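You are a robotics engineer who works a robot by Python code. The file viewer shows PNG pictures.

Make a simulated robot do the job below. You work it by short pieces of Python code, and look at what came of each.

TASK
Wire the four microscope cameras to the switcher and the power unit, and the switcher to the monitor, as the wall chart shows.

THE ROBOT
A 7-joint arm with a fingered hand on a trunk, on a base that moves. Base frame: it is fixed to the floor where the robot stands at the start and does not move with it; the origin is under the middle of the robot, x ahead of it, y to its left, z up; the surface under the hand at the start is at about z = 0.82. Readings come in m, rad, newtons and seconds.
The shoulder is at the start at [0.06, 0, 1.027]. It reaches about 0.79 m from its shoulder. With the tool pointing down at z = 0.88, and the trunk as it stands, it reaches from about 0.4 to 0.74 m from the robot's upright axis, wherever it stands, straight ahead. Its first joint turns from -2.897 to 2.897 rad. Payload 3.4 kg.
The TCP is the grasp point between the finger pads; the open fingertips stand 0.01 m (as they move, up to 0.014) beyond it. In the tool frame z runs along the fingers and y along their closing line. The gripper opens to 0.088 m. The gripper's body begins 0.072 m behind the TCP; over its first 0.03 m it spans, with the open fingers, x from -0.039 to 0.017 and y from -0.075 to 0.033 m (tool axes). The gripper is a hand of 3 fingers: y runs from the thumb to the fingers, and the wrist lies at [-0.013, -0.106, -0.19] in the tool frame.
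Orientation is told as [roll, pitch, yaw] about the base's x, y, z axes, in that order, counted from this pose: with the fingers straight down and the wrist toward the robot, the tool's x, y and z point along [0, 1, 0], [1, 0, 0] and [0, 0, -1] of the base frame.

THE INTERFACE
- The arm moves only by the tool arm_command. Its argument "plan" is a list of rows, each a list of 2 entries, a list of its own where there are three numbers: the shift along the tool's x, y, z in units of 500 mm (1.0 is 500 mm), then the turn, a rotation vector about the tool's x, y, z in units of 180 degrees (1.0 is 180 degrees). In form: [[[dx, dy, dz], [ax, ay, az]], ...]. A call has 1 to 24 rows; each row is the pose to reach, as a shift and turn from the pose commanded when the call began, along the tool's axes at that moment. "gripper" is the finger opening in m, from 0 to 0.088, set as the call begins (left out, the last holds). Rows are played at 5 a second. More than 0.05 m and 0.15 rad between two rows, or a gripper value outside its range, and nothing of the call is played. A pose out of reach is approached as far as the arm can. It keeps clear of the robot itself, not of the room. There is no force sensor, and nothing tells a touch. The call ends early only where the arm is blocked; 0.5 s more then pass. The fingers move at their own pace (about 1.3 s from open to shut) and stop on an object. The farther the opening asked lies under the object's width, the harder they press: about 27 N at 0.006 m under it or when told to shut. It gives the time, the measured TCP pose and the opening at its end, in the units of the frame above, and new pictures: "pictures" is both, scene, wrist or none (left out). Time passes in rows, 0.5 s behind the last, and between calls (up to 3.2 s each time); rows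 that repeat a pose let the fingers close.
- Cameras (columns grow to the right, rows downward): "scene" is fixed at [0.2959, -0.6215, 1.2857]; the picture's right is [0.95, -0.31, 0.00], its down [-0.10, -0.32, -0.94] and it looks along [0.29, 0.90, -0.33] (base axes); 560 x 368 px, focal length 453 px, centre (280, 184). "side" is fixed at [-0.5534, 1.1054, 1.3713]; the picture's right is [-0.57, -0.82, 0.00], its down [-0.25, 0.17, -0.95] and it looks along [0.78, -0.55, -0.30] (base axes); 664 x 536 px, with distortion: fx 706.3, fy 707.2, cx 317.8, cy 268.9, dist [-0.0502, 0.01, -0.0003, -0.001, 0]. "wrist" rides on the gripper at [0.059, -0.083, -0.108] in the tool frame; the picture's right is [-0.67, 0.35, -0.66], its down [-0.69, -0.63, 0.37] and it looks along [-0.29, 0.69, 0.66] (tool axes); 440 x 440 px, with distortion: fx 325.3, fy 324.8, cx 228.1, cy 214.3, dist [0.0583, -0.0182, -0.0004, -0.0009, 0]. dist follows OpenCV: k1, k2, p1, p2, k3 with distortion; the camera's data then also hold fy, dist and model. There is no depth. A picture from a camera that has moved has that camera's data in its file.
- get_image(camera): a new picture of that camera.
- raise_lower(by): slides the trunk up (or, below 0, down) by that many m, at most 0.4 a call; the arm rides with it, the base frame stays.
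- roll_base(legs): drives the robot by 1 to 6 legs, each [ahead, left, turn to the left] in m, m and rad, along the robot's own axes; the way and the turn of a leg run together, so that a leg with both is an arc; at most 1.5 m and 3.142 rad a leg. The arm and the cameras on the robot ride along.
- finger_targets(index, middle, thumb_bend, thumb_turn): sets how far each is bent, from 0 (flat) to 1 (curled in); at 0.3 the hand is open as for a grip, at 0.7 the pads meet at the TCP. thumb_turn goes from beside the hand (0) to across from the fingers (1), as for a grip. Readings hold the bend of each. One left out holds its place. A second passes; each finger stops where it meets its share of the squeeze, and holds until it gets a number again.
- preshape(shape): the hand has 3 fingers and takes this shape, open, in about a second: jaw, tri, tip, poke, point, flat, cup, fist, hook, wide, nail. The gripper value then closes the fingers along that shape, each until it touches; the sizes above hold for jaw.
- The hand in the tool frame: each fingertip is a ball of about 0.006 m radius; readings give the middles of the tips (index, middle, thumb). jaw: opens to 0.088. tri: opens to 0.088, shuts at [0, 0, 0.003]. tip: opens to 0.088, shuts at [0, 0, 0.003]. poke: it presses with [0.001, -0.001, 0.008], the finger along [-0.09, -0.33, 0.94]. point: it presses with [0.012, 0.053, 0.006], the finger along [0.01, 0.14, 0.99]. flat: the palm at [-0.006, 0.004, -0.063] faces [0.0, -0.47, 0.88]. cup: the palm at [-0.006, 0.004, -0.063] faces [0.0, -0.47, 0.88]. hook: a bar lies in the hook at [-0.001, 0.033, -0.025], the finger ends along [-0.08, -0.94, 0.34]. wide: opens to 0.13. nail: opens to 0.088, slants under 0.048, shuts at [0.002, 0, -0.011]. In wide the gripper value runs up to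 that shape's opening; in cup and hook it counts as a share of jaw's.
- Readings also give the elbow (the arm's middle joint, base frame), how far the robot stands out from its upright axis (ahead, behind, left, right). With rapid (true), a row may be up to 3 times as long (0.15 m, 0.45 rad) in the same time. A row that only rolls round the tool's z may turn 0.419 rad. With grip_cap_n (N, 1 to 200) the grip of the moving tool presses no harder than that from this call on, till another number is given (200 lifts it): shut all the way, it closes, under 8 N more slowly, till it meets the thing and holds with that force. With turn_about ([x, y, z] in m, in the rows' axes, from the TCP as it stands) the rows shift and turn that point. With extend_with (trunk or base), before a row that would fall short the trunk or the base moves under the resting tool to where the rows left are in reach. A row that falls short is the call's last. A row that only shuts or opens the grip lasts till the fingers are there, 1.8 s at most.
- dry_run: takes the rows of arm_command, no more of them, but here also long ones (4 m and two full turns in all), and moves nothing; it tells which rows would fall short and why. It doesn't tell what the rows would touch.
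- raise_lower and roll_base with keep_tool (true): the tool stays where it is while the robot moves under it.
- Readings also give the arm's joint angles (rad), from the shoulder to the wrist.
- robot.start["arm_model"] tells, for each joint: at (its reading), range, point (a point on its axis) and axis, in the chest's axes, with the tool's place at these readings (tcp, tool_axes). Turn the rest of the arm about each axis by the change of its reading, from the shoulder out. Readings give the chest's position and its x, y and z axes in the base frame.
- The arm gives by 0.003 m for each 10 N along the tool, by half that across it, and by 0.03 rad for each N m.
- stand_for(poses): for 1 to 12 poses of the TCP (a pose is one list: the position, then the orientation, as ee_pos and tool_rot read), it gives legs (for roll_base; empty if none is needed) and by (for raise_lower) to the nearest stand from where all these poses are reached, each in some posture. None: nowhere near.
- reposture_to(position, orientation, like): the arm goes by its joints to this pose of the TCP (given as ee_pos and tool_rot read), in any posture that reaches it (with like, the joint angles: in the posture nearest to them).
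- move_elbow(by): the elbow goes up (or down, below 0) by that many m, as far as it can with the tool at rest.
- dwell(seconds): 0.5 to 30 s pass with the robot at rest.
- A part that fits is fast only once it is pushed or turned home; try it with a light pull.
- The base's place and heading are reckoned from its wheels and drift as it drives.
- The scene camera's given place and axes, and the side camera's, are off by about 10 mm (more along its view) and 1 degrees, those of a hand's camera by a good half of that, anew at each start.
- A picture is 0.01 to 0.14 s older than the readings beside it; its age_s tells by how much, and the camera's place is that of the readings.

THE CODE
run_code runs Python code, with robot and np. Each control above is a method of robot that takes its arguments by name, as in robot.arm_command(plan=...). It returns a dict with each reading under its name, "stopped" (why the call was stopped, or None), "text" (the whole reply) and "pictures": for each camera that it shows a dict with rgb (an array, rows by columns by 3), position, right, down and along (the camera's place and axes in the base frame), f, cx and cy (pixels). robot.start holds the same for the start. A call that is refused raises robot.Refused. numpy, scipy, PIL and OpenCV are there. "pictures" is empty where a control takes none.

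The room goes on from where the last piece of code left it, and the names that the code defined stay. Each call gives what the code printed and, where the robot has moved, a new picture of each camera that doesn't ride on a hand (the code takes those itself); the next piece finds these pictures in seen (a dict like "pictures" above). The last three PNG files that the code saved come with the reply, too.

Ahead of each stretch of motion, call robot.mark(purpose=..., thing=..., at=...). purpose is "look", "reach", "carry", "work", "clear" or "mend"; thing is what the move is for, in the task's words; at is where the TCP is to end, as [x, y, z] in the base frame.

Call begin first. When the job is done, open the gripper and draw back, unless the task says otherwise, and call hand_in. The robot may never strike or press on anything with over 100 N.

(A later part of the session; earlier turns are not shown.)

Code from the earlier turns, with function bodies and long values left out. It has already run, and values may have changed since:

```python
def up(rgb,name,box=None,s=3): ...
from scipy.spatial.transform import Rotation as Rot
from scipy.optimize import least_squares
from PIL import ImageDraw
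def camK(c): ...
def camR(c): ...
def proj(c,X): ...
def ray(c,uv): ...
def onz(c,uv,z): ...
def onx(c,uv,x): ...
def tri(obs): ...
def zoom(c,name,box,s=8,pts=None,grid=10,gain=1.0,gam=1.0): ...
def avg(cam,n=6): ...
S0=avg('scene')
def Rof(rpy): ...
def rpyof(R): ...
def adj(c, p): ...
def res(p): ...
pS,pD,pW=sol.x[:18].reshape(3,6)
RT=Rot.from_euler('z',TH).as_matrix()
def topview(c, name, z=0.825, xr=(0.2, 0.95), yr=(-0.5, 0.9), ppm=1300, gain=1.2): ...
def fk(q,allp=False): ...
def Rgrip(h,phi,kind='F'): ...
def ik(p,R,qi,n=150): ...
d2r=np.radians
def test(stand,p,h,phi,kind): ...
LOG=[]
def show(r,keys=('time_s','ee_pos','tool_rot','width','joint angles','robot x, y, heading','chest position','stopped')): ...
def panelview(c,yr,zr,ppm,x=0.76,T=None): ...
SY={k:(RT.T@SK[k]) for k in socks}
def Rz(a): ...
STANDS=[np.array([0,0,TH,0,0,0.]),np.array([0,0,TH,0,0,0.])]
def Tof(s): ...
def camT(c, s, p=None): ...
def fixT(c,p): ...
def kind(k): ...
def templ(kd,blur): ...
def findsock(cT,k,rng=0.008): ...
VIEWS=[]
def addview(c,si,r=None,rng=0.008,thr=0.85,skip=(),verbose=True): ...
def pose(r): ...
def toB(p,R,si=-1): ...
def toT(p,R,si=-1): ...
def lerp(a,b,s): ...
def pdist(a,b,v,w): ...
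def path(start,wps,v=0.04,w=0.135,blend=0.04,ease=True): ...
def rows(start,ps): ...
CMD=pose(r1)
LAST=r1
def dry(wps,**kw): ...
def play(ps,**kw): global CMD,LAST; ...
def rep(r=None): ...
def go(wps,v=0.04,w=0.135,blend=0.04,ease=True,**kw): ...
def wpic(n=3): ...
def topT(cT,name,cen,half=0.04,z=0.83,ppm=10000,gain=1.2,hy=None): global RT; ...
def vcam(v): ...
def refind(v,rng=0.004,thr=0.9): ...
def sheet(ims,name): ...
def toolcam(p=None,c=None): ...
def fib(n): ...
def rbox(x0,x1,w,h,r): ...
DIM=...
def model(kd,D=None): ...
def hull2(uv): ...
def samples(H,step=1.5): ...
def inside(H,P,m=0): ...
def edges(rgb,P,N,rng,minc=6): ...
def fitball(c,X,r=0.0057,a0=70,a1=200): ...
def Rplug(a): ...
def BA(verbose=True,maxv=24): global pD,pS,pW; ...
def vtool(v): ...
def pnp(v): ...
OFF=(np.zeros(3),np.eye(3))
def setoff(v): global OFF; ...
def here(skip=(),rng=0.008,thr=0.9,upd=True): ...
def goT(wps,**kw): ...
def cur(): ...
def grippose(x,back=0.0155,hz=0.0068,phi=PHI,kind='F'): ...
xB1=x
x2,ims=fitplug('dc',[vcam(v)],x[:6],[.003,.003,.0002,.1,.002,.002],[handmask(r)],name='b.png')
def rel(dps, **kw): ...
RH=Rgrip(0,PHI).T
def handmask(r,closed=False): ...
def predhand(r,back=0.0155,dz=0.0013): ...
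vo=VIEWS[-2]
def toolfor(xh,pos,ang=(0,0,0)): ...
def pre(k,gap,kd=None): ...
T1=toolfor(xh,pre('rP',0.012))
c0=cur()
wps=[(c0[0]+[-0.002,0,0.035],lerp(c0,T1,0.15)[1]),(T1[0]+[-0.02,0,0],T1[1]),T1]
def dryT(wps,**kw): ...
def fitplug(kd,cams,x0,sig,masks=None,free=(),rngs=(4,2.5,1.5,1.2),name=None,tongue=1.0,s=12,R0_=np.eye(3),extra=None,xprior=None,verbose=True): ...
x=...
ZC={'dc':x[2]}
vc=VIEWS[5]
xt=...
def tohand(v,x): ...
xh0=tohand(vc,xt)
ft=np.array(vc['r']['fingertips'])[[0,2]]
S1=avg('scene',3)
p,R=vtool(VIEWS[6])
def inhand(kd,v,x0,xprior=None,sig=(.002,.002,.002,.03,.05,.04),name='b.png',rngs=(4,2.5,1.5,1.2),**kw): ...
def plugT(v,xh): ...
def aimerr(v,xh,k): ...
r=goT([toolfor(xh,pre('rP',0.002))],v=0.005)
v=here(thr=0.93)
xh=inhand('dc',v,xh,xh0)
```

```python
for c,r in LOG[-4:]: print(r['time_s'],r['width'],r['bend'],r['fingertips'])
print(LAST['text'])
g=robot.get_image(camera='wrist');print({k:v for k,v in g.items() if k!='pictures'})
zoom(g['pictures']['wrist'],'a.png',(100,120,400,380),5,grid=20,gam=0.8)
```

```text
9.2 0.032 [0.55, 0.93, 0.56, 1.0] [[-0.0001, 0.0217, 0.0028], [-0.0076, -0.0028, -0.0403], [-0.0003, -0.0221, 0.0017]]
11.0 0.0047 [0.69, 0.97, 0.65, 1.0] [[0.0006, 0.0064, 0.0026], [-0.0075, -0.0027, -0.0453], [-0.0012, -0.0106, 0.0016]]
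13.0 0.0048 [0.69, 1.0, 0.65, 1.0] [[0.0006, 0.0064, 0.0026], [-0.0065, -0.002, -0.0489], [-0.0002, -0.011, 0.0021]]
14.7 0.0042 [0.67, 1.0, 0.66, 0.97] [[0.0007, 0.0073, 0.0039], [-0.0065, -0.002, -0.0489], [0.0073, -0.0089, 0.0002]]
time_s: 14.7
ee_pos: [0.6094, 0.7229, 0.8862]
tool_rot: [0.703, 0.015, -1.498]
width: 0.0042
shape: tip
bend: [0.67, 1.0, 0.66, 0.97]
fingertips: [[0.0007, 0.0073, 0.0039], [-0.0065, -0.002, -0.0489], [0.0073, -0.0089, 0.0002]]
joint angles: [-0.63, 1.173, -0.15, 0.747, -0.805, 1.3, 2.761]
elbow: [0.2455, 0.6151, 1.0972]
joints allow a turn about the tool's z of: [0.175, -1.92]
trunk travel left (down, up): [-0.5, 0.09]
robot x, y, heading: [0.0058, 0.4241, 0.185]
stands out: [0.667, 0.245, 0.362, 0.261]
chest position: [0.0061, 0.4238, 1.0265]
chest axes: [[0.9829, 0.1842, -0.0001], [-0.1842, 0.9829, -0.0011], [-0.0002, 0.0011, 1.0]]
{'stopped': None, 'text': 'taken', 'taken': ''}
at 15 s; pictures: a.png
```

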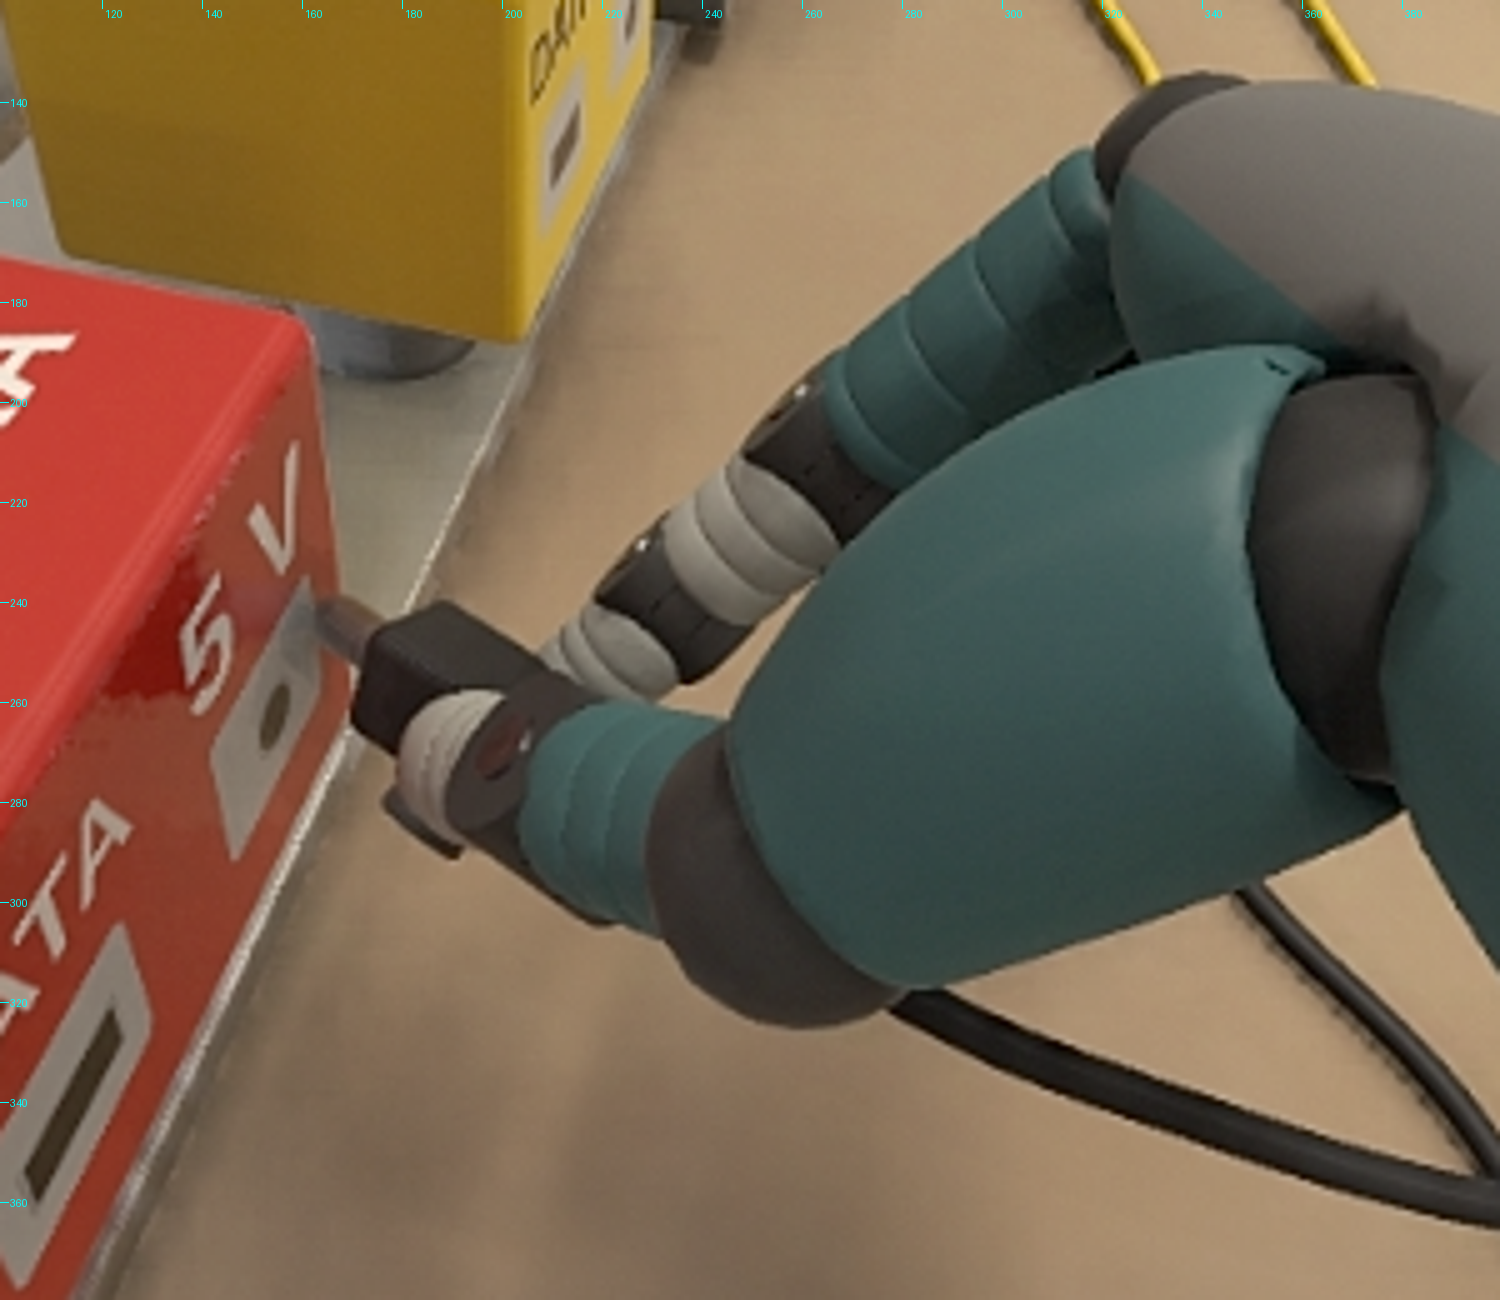

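```python
robot.mark(purpose='mend',thing='black plug turned in the pinch',at=(CMD[0]+RT@np.array([-.004,0,0])).tolist())
r=rel([(-0.002,0,0),(-0.004,0,0),(-0.004,0,0),(-0.004,0,0)],grip_cap_n=12)
print(r['fingertips'],r['bend'])
v=here(thr=0.93)
zoom(v['c'],'a.png',(120,210,260,320),9,pts=list(v['o'].values()),grid=20,gam=0.8)
```

```text
t 16.1 T [0.7276 0.5971 0.8865] err mm [ 0.2 -1.6  0.2] mrad [ 1.1 -3.8 -1.1] w 0.0051 q [-0.639, 1.148, -0.154, 0.789, -0.806, 1.288, 2.779] chest z 1.0265
[[0.004, 0.0078, 0.0046], [-0.0065, -0.002, -0.0489], [-0.0033, -0.0115, 0.0013]] [0.68, 1.0, 0.65, 1.0]
here [0.7275 0.5966 0.8862] off [ 0.  -2.1 -0.1] [ 3.8 -1.2  0.7] ['rD', 'rP', 'yD', 'yP'] res 0.05 d [-1.5 -0.1  0.2 -0.3  1.5 -0.7]
at 16 s; pictures: scene, side, a.png
```

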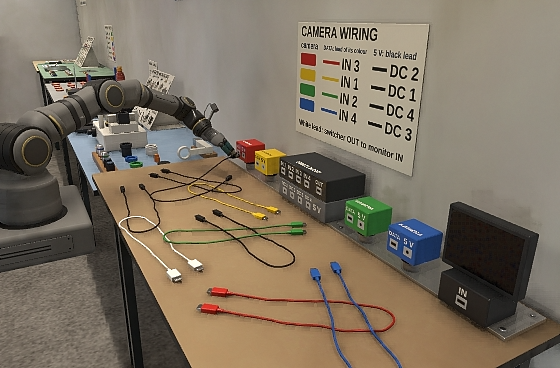

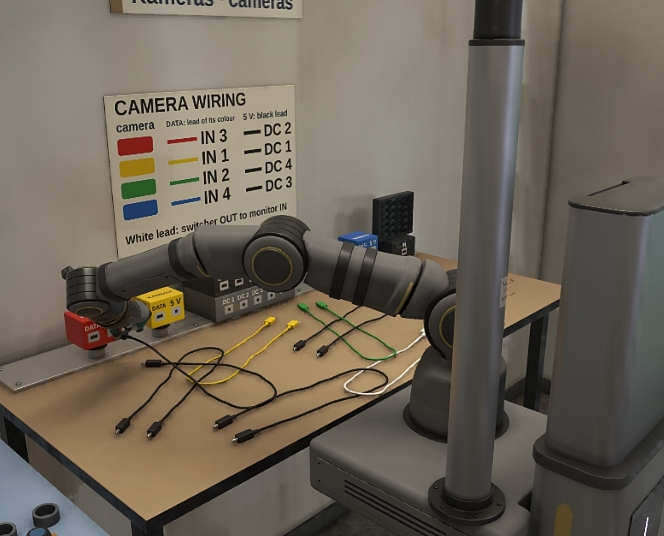

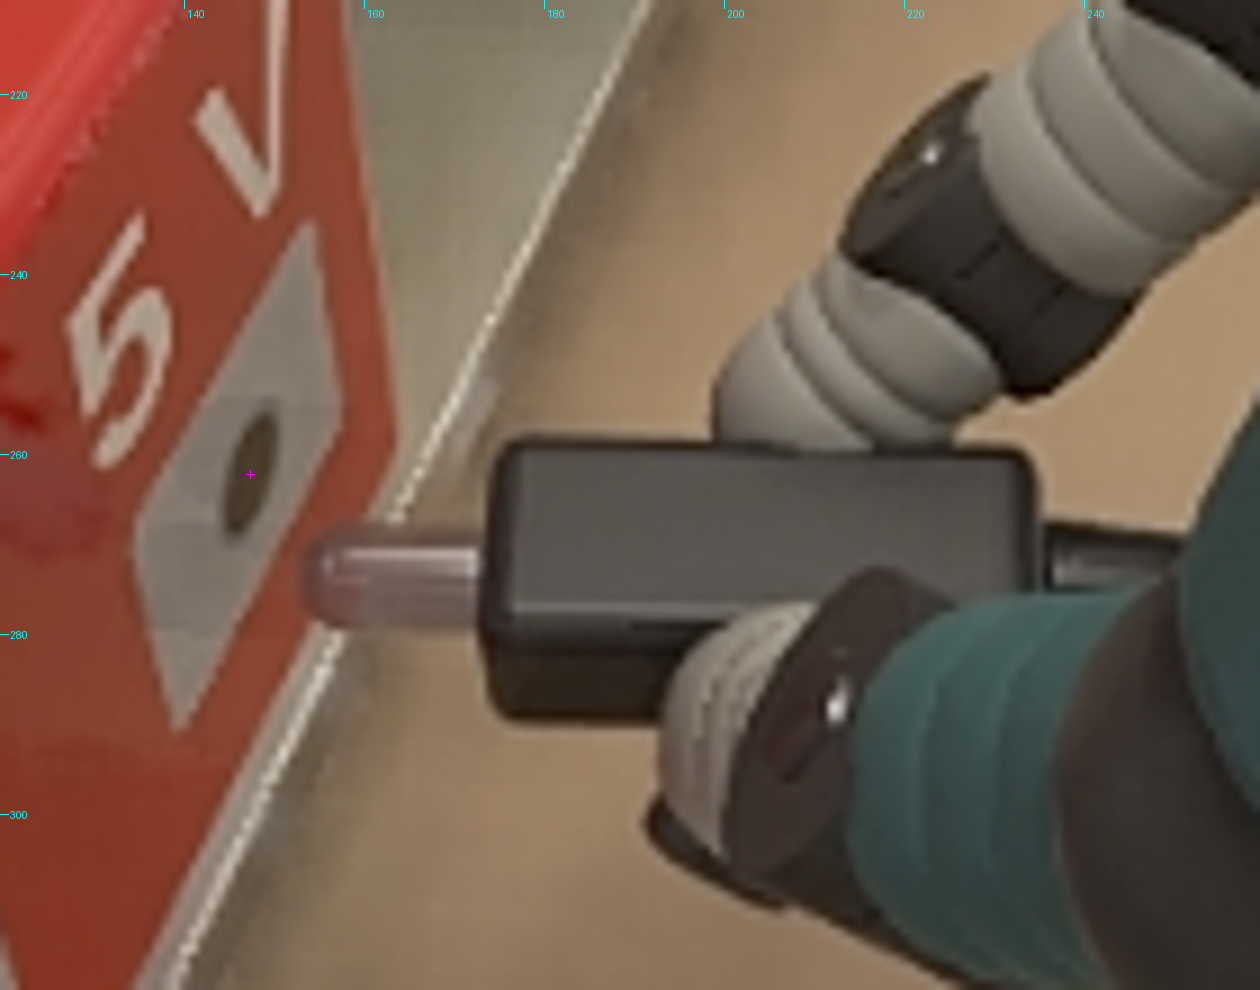

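```python
ims=[]
for i in range(3):
    r=robot.dwell(seconds=0.5);LAST=r;print(r['time_s'],r['width'],r['bend'],r['fingertips'],np.degrees(predhand(r)[3:]))
    ims.append(zoom(wpic(1),None,(140,225,250,315),5,grid=20,gam=0.8))
sheet(ims,'a.png')
```

```text
16.7 0.0053 [0.68, 1.0, 0.65, 1.0] [[0.0055, 0.0076, 0.004], [-0.0065, -0.002, -0.0489], [-0.0006, -0.0107, 0.0022]] [17.6705  0.     -7.9086]
17.2 0.0056 [0.68, 1.0, 0.65, 0.99] [[0.0008, 0.007, 0.0038], [-0.0065, -0.002, -0.0489], [0.0038, -0.0126, 0.0017]] [-2.7699  0.     10.2296]
17.9 0.0057 [0.67, 1.0, 0.65, 1.0] [[0.0008, 0.007, 0.0038], [-0.0065, -0.002, -0.0489], [0.0025, -0.0122, 0.0021]] [-0.6253  0.      7.1104]
at 18 s; pictures: scene, side, a.png
```

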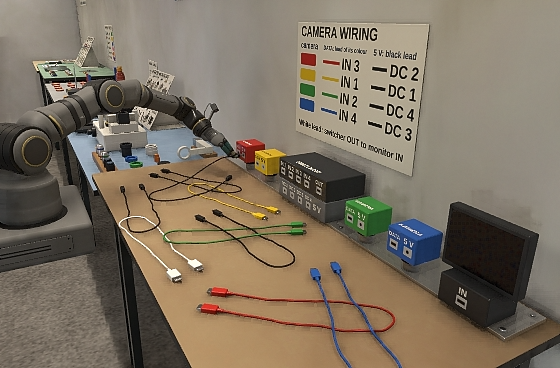

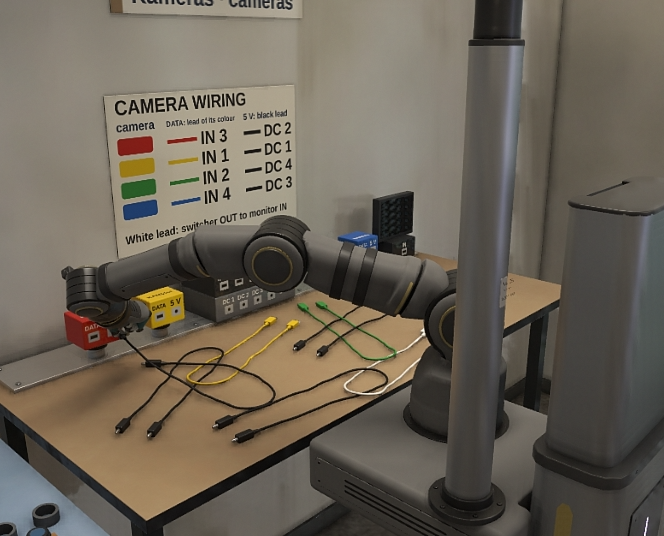

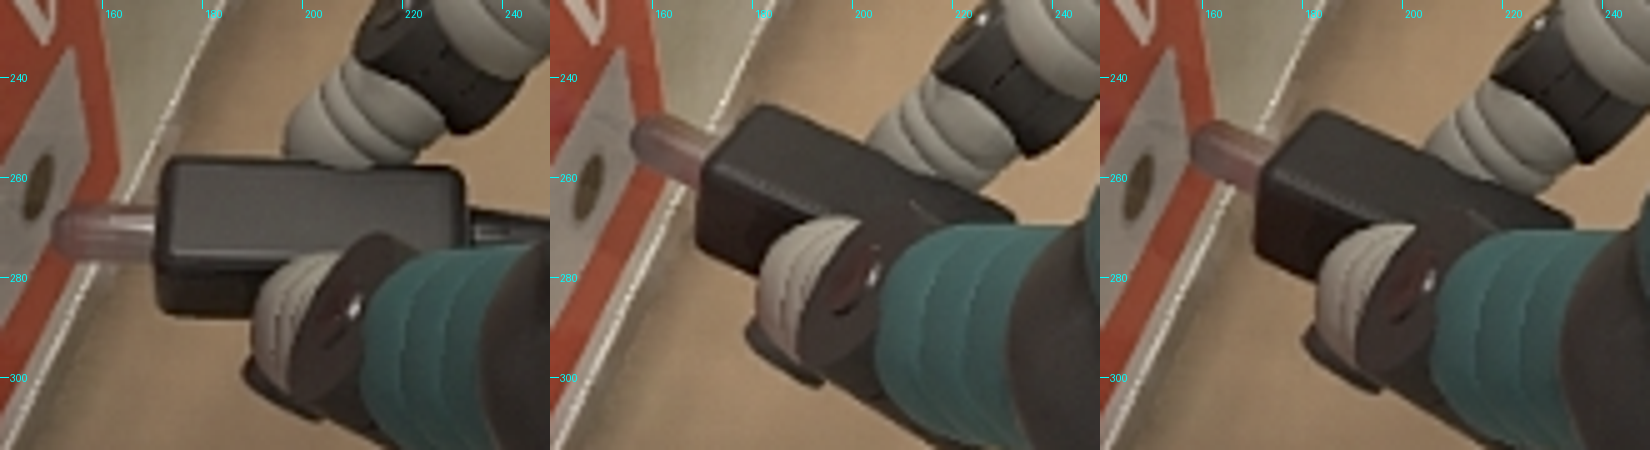

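```python
ims=[]
for i in range(5):
    r=robot.dwell(seconds=0.5);LAST=r;print(r['time_s'],r['width'],r['bend'],r['fingertips'],np.degrees(predhand(r)[3:]))
    ims.append(zoom(wpic(1),None,(140,225,250,315),3.5,grid=20,gam=0.8))
sheet(ims,'a.png')
```

```text
18.4 0.0057 [0.67, 1.0, 0.65, 1.0] [[0.0008, 0.007, 0.0038], [-0.0065, -0.002, -0.0489], [0.0025, -0.0122, 0.0021]] [-0.6253  0.      7.1104]
19.0 0.0057 [0.68, 1.0, 0.65, 1.0] [[0.0008, 0.007, 0.0038], [-0.0065, -0.002, -0.0489], [0.0026, -0.0124, 0.0019]] [-0.4654  0.      7.6696]
19.9 0.0057 [0.68, 1.0, 0.65, 1.0] [[0.0008, 0.007, 0.0038], [-0.0065, -0.002, -0.0489], [-0.0004, -0.0122, 0.0021]] [5.9823 0.     1.584 ]
20.4 0.0057 [0.68, 1.0, 0.65, 1.0] [[0.0008, 0.007, 0.0038], [-0.0065, -0.002, -0.0489], [-0.0004, -0.0122, 0.0021]] [5.9823 0.     1.584 ]
20.9 0.0057 [0.68, 1.0, 0.65, 1.0] [[0.0008, 0.007, 0.0038], [-0.0065, -0.002, -0.0489], [-0.0004, -0.0122, 0.0021]] [5.9823 0.     1.584 ]
at 21 s; pictures: scene, side, a.png
```

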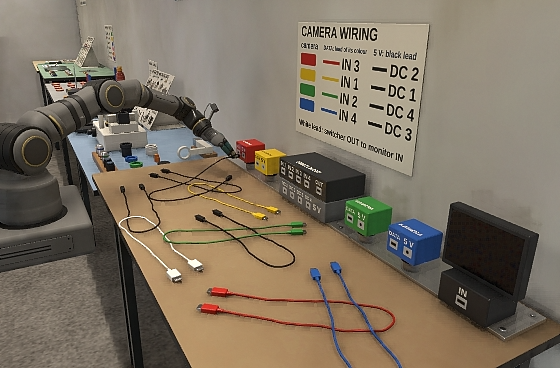

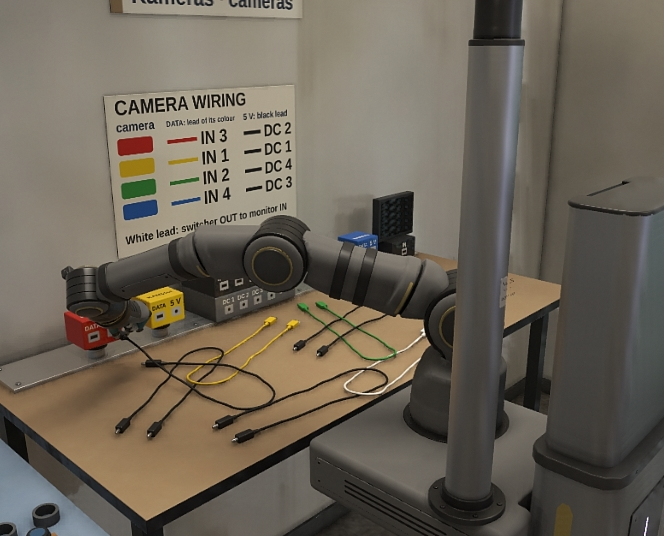

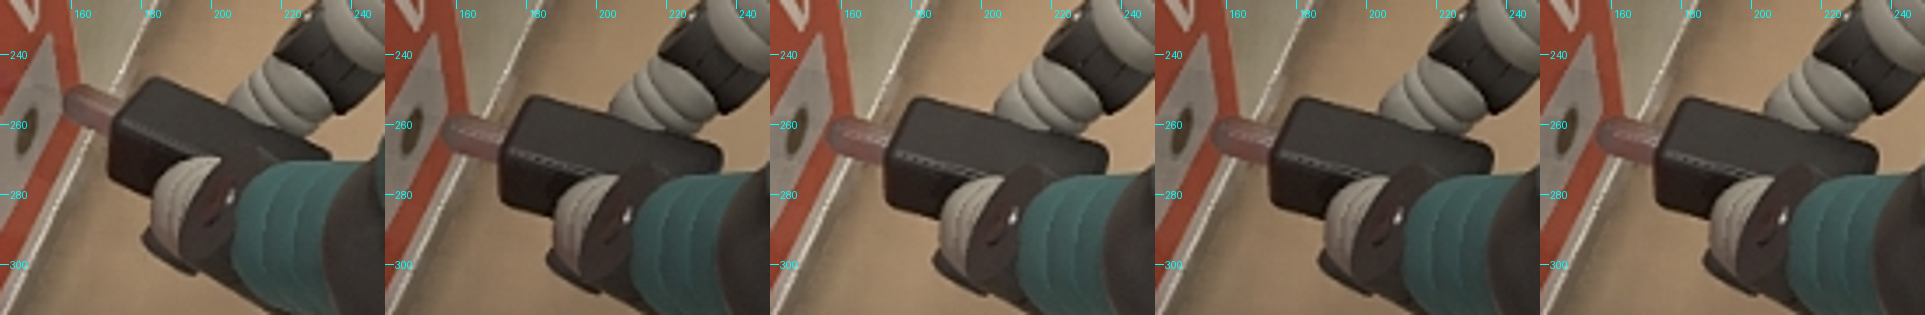

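```python
v=here(thr=0.93);xh=inhand('dc',v,xh0,xh0,rngs=(6,4,2.5,1.5,1.2));aimerr(v,xh,'rP')
robot.mark(purpose='work',thing='push black plug into red camera 5 V',at=toB(*toolfor(xh,SY['rP']))[0].tolist())
r=goT([toolfor(xh,pre('rP',0.0015))],v=0.004);print(r['fingertips'])
v=here(thr=0.93);xh=inhand('dc',v,xh,xh);aimerr(v,xh,'rP')
zoom(v['c'],'a.png',(120,210,260,320),9,pts=list(v['o'].values()),grid=20,gam=0.8)
```

```text
here [0.7275 0.5965 0.8861] off [ 0.1 -2.2 -0.2] [ 3.4 -1.1  0.5] ['rD', 'rP', 'yD', 'yP'] res 0.05 d [-1.3  0.   0.3 -0.3  1.5 -0.7]
plug [ 0.0119 -0.0041  0.0138] deg [ 5.3 -1.4  1.3] {} sd [0.12 0.16 0.22] [0.6 0.8 1.4] n 117 med px 0.13
 balls in plug [[-15.9, -9.7, 1.1], [-16.1, 9.6, 1.2]]
 tip - socket mm [-4.96 -0.3   1.33] plug deg [-1.  -1.8  2.2]
t 21.5 T [0.7308 0.5971 0.8853] err mm [-0.3 -1.6 -0.6] mrad [-0.2  0.7  1. ] w 0.0062 q [-0.63, 1.197, -0.15, 0.703, -0.808, 1.332, 2.704] chest z 1.0265
[[0.0008, 0.007, 0.0038], [-0.0065, -0.002, -0.0489], [0.0005, -0.0123, 0.0024]]
here [0.7306 0.5963 0.8849] off [-0.4 -2.3 -1.1] [-0.8  0.2  1.2] ['rD', 'yD', 'yP'] res 0.05 d [-0.7 -0.7 -1.5  0.5  1.3 -0.1]
plug [ 0.0125 -0.0037  0.0136] deg [ 3.7 -1.9  2.6] {} sd [0.09 0.13 0.18] [0.5 0.6 1.4] n 123 med px 0.12
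 balls in plug [[-15.9, -9.7, 0.9], [-15.8, 9.7, 0.9]]
 tip - socket mm [-1.62 -0.83 -0.26] plug deg [-1.5 -0.5  1. ]
at 22 s; pictures: scene, side, b.png, a.png
```

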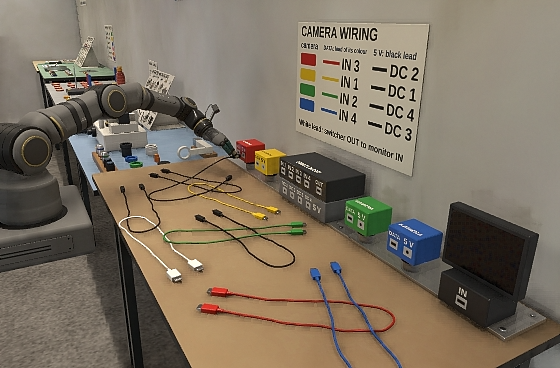

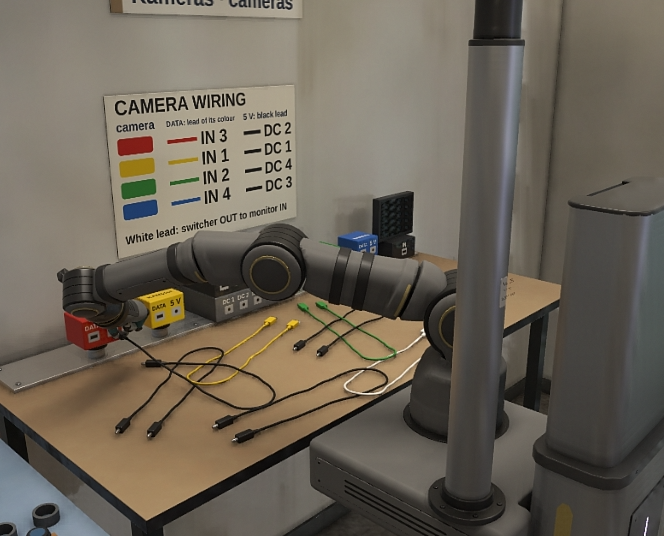

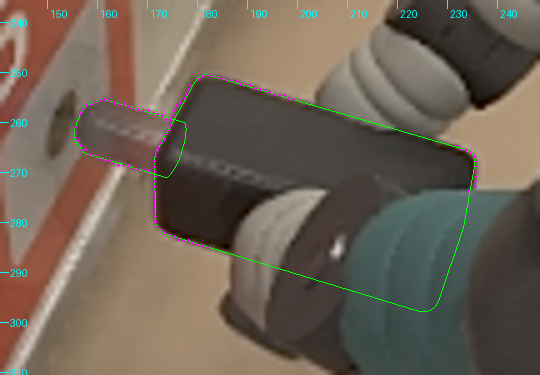

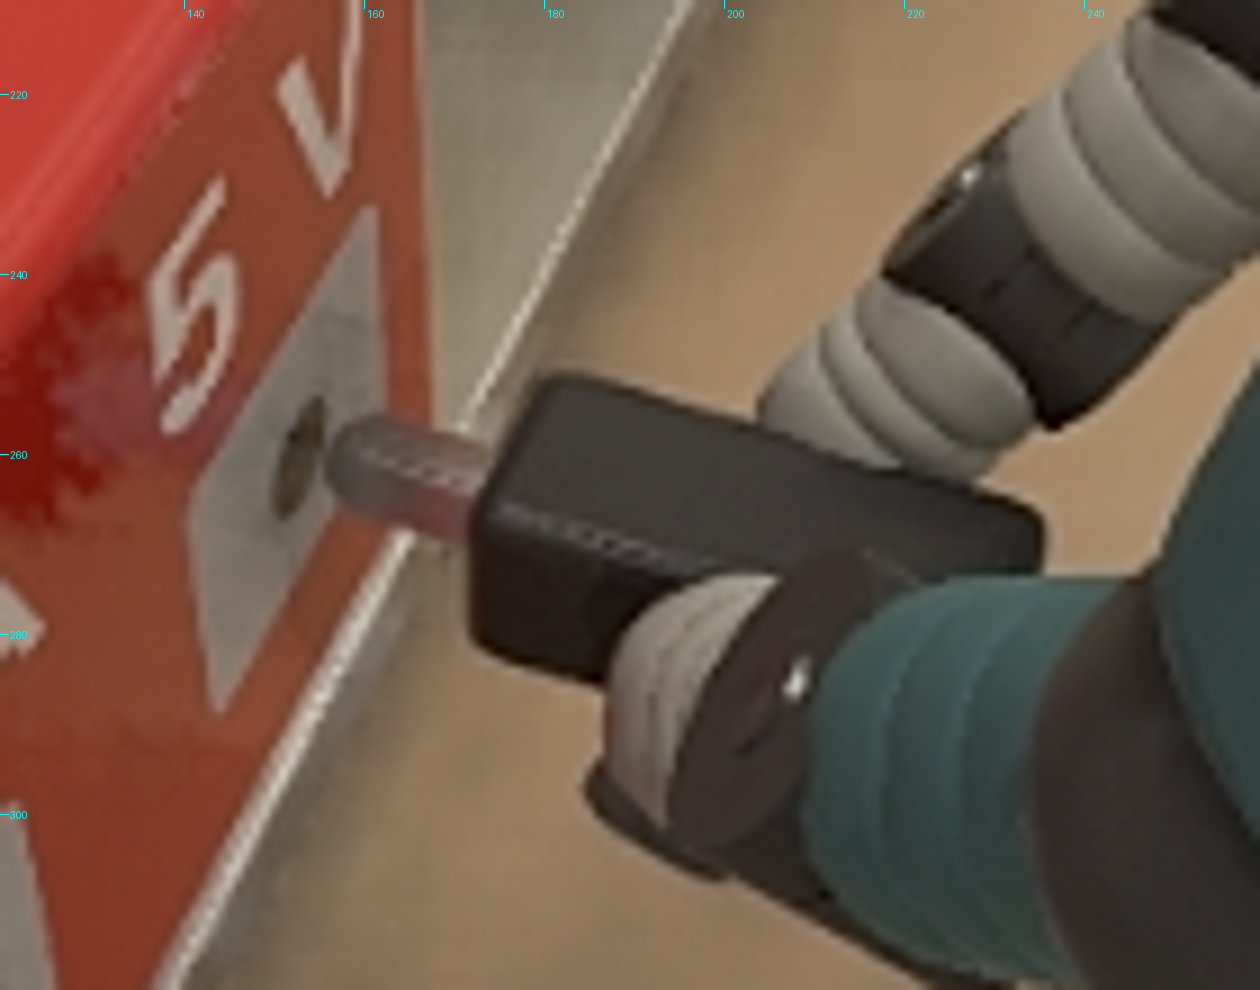

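```python
r=rel([(0.0005,0.0008,0.0003),(0.0025,0.0008,0.0003),(0.005,0.0008,0.0003),(0.0075,0.0008,0.0003)]);print(r['fingertips'])
v=here(thr=0.93,skip=('rP',),upd=False);xh=inhand('dc',v,xh,xh,tongue=0,rngs=(6,4,2.5,1.5,1.2));aimerr(v,xh,'rP')
zoom(v['c'],'a.png',(120,210,260,320),9,pts=list(v['o'].values()),grid=20,gam=0.8)
```

```text
t 23.1 T [0.7379 0.5987 0.886 ] err mm [-0.7 -0.7 -0.2] mrad [-1.1  1.8 -0. ] w 0.0061 q [-0.614, 1.269, -0.147, 0.569, -0.799, 1.375, 2.653] chest z 1.0265
[[0.0008, 0.007, 0.0038], [-0.0065, -0.002, -0.0489], [0.0001, -0.011, 0.0017]]
here [0.7369 0.5979 0.8856] off [-0.4 -2.3 -1.1] [-0.8  0.2  1.2] ['rD', 'yD', 'yP'] res 0.07 d [ 0.6  0.7 -0.2  0.7  0.1 -0.2]
plug [ 0.0114 -0.003   0.0131] deg [ 3.5 -1.4  3.4] {} sd [0.14 0.18 0.22] [0.7 0.9 1.5] n 80 med px 0.13
 balls in plug [[-14.7, -9.1, 1.3], [-15.4, 9.0, 1.4]]
 tip - socket mm [ 3.41  0.05 -0.06] plug deg [-1.8  0.2  1.7]
at 23 s; pictures: scene, side, b.png, a.png
```

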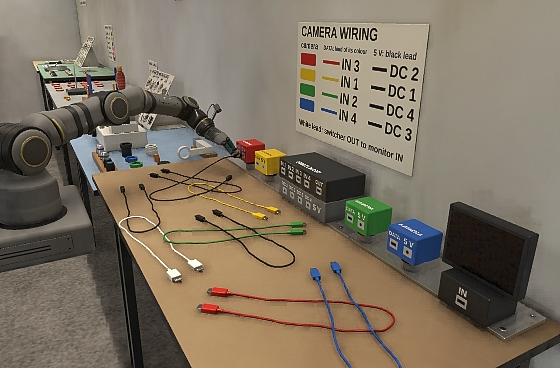

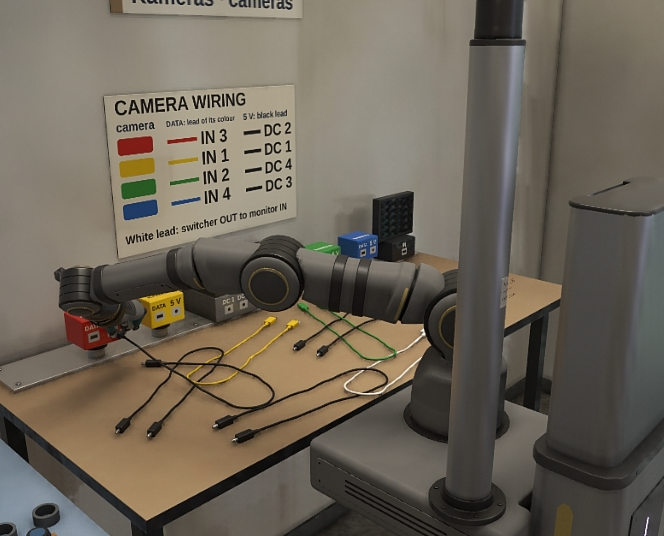

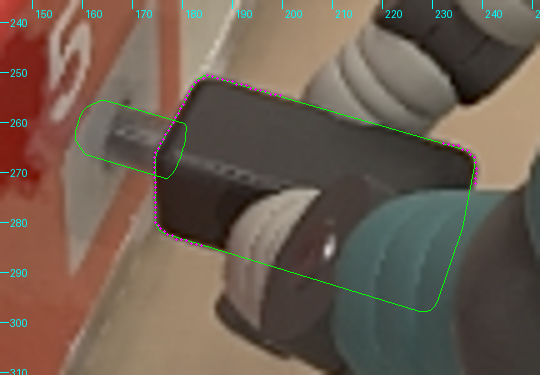

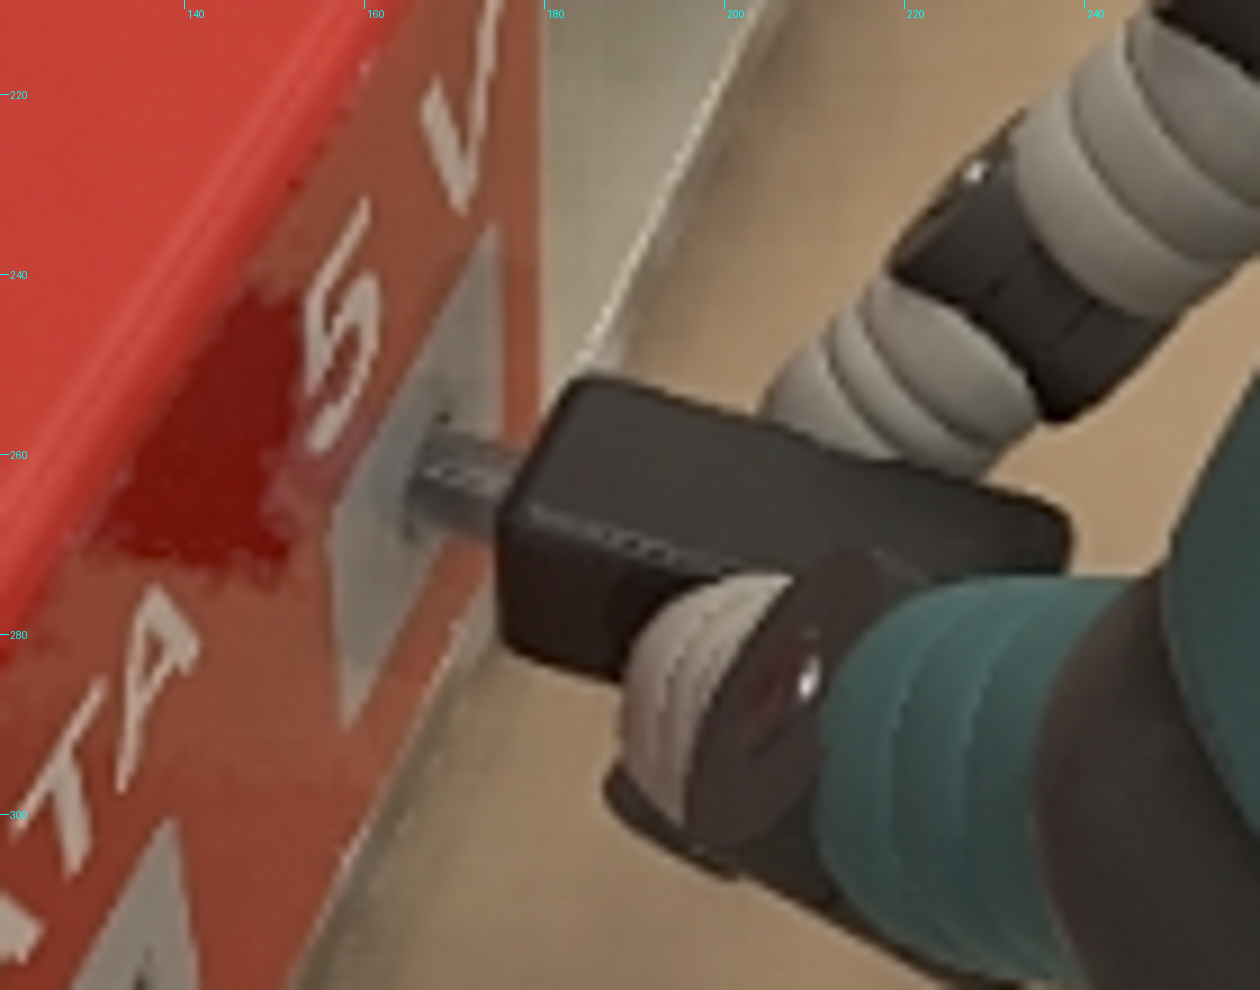

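```python
def pushrows(dx,n,yaw=0,dy=0,dz=0,about=None):
    Rr,t=Tof(STANDS[-1]);pv=CMD[0]+CMD[1]@xh[:3] if about is None else about;out=[]
    for s in np.linspace(0,1,n+1)[1:]:
        Q=Rz(yaw*s);out.append((pv+Q@(CMD[0]-pv)+Rr@np.array([dx,dy,dz])*s,Q@CMD[1]))
    return out
ps=pushrows(0.0085,4,d2r(2.2));print(robot.dry_run(plan=rows(CMD,ps))['text'])
r=play(ps,grip_cap_n=20);rep();print(r['fingertips'])
v=here(thr=0.9,skip=('rP',),upd=False);xh=inhand('dc',v,xh,xh,tongue=0,rngs=(6,4,2.5,1.5,1.2));aimerr(v,xh,'rP')
zoom(v['c'],'a.png',(120,210,260,320),9,pts=list(v['o'].values()),grid=20,gam=0.8)
```

```text
every row is in reach
fingertips at the last pose, as now bent (base frame): [[0.629, 0.72, 0.884], [0.589, 0.725, 0.92], [0.625, 0.738, 0.884]]
t 24.5 T [0.7449 0.5977 0.8865] err mm [-2.2 -1.1  0.3] mrad [ 1.2  7.6 -5.6] w 0.0053 q [-0.6, 1.281, -0.145, 0.546, -0.801, 1.349, 2.615] chest z 1.0264
[[0.0008, 0.007, 0.0038], [-0.0065, -0.002, -0.0489], [-0.001, -0.0109, 0.0025]]
here [0.744  0.5968 0.8858] off [-0.4 -2.3 -1.1] [-0.8  0.2  1.2] ['rD', 'yD', 'yP'] res 0.1 d [-0.9  0.8  0.2  0.8  0.3  1.5]
plug [ 0.013  -0.0033  0.0144] deg [ 4.4 -2.   3. ] {} sd [0.17 0.25 0.31] [0.8 1.1 1.8] n 70 med px 0.14
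 balls in plug [[-16.9, -9.0, 1.4], [-17.7, 9.0, 0.3]]
 tip - socket mm [12.51  0.2   0.1 ] plug deg [ 1.1 -0.1  1.3]
at 25 s; pictures: scene, side, b.png, a.png
```

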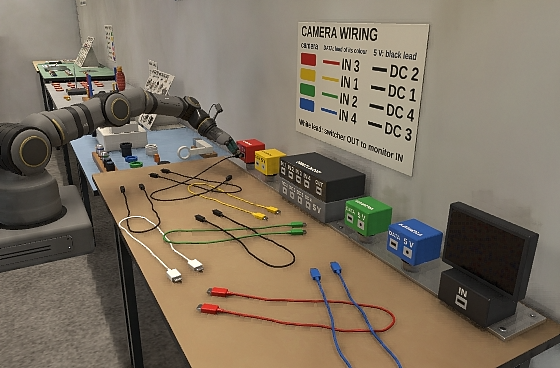

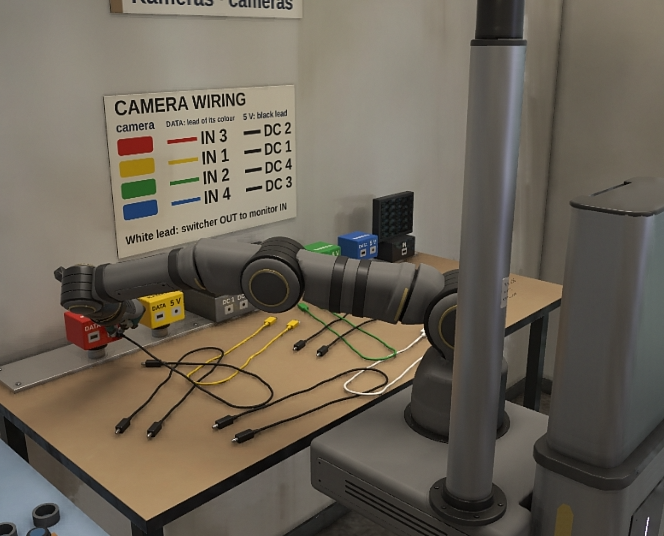

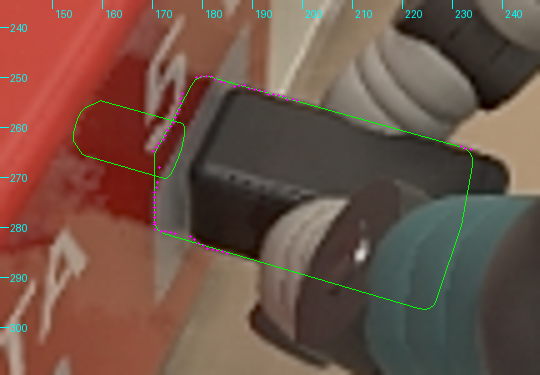

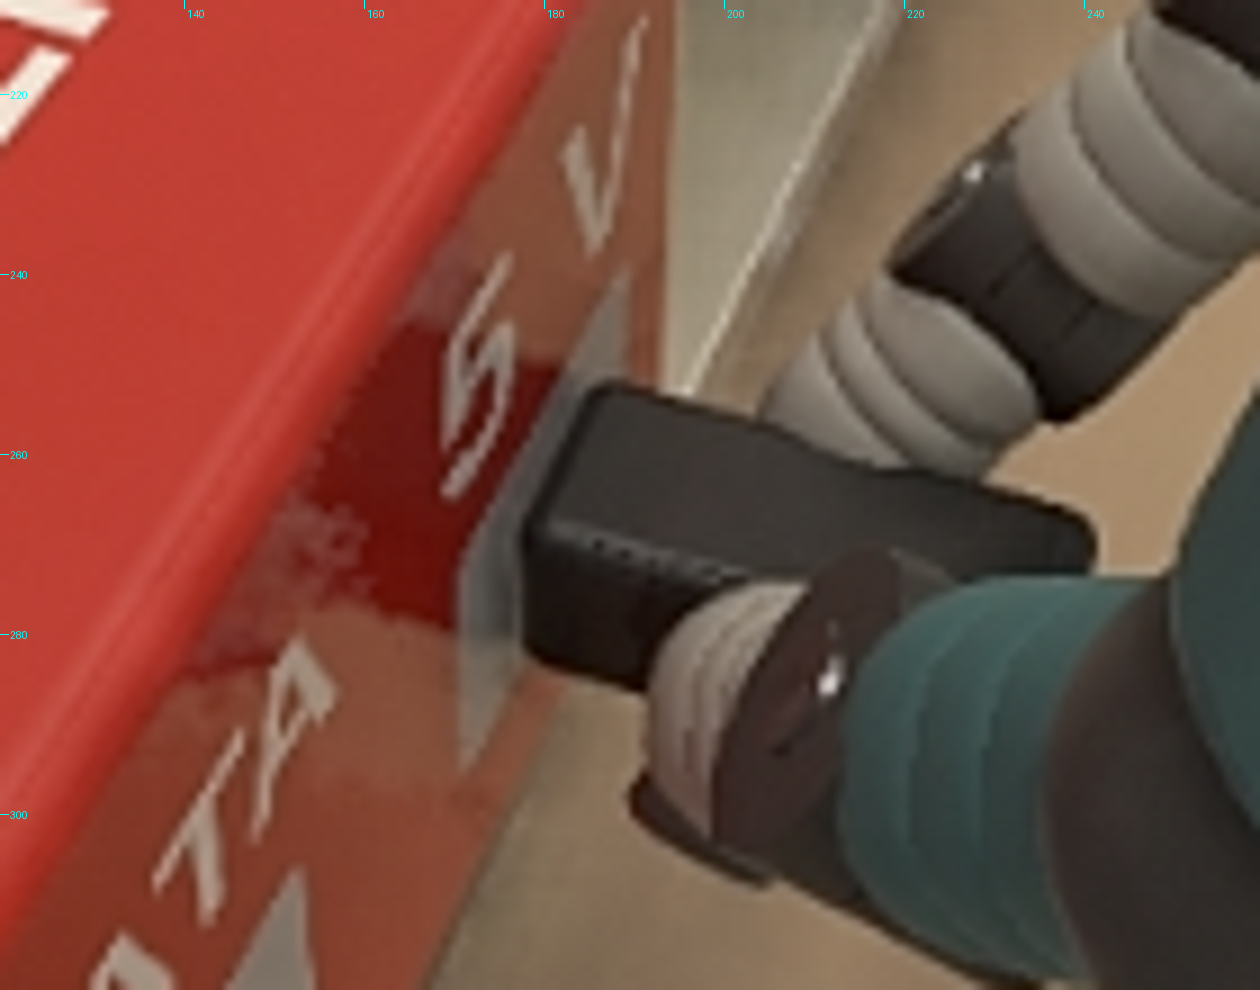

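```python
def seated(k,v=None,name='b.png',closed=True,out=0.0,mask=None):
    v=v or VIEWS[-1];kd=kind(k)
    x=fitplug(kd,[vcam(v)],np.r_[SY[k]-[out,0,0],0,0,0],[.002,.0004,.0004,.04,.04,.06],[handmask(v['r'],closed) if mask is None else mask],tongue=0,rngs=(2.5,1.5,1.2),name=name,verbose=False)[0]
    print(' seat',k,'face - panel mm',((x[:3]-SY[k])*1e3).round(2),'deg',np.degrees(x[3:6]).round(1));return x
seated('rP',name='a.png')
robot.mark(purpose='work',thing='light pull on the plug in red camera 5 V',at=(CMD[0]-RT@np.array([.005,0,0])).tolist())
r=rel([(-0.0025,0,0),(-0.005,0,0)],grip_cap_n=12);print(r['fingertips'])
v=here(thr=0.9,skip=('rP',),upd=False);seated('rP')
```

```text
seat rP face - panel mm [-0.19  0.07  0.22] deg [ 0.3  0.7 -0.5]
t 25.5 T [0.7421 0.5975 0.8853] err mm [ 0.  -1.3 -0.9] mrad [-3.   3.9 -0.5] w 0.0058 q [-0.613, 1.234, -0.15, 0.637, -0.806, 1.318, 2.648] chest z 1.027
[[0.0026, 0.0068, 0.0038], [-0.0065, -0.002, -0.0489], [0.0024, -0.0108, 0.0014]]
here [0.7412 0.5968 0.8849] off [-0.4 -2.3 -1.1] [-0.8  0.2  1.2] ['rD', 'yD', 'yP'] res 0.03 d [-0.   0.6  0.1  0.3  0.5 -0.9]
 seat rP face - panel mm [-0.1   0.07  0.14] deg [-0.2  0.5 -0.1]
at 26 s; pictures: scene, side, a.png, b.png
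```

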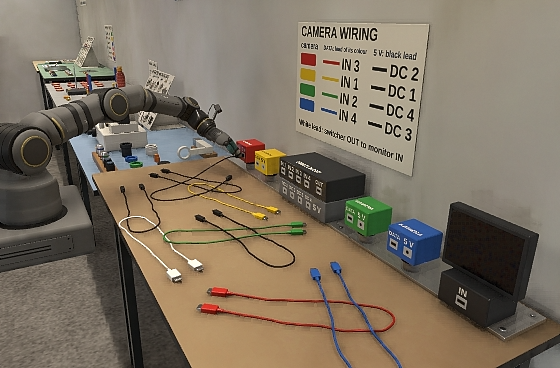

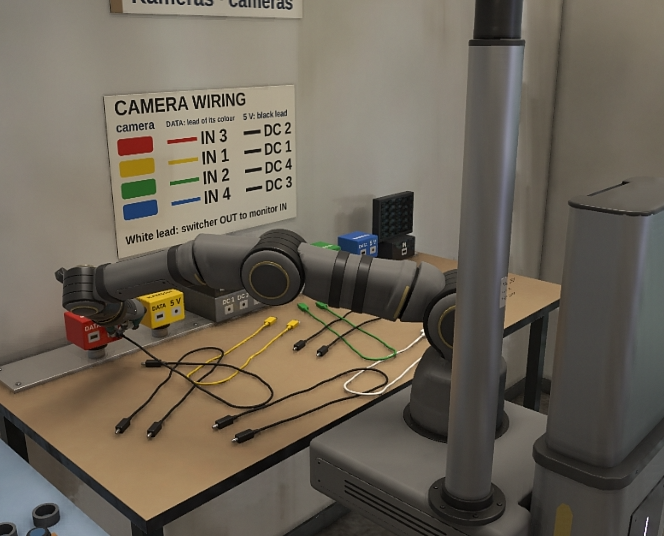

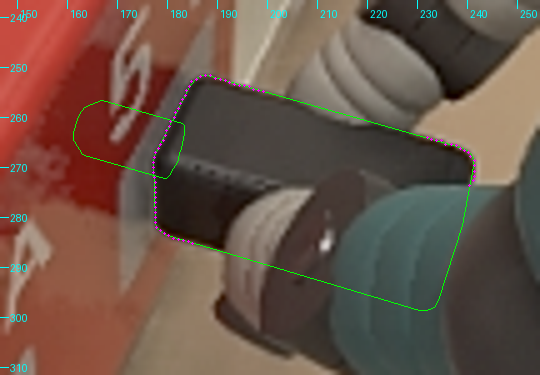

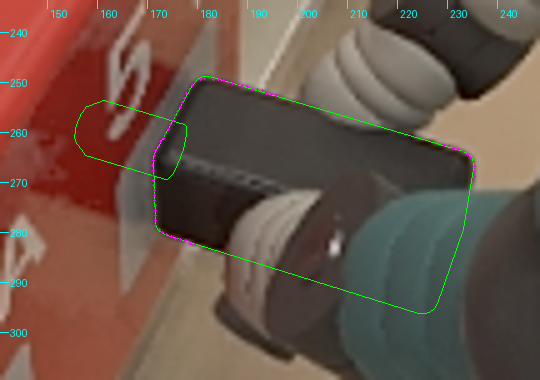

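```python
c0=cur()
robot.mark(purpose='clear',thing='black plug in red camera 5 V',at=toB(c0[0]+[-0.045,-0.01,0.045],np.eye(3))[0].tolist())
def release(to,width=0.03,v=0.03):
    c0=cur();ps=path(CMD,[toB(np.array(p)-OFF[0],OFF[1].T@R) for p,R in [(c0[0]-0.03*c0[1][:,2],c0[1])]+to],v=v)
    r=play([CMD]+ps,gripper=width);rep();return r
r=release([(c0[0]+[-0.045,-0.01,0.045],c0[1])])
v=here(skip=('rP',));seated('rP',closed=False)
zoom(v['c'],'c.png',(0,0,440,440),3,pts=list(v['o'].values()),grid=20)
cams=[vcam(VIEWS[i]) for i in(3,6,-1)]
sheet([topT(c,None,(0.675,0.22),0.06,0.829,ppm=3500,hy=0.09) for c in cams],'a.png')
```

```text
t 28.2 T [0.6974 0.5882 0.9306] err mm [ 0.3 -0.6 -0.6] mrad [-1.2  0.7 -0.4] w 0.0305 q [-0.695, 0.894, -0.18, 1.105, -0.833, 1.244, 2.752] chest z 1.027
here [0.6966 0.5871 0.9301] off [-0.5 -1.7 -1.2] [-0.6  3.8  0.5] ['rD', 'yD', 'yP', 'IN1', 'IN2', 'DC1'] res 0.3 d [ 1.1  0.1 -0.9 -0.4  0.6  0.9]
 seat rP face - panel mm [-0.18  0.14  0.3 ] deg [-0.1  0.7  1.6]
at 28 s; pictures: scene, side, b.png, c.png, a.png
```

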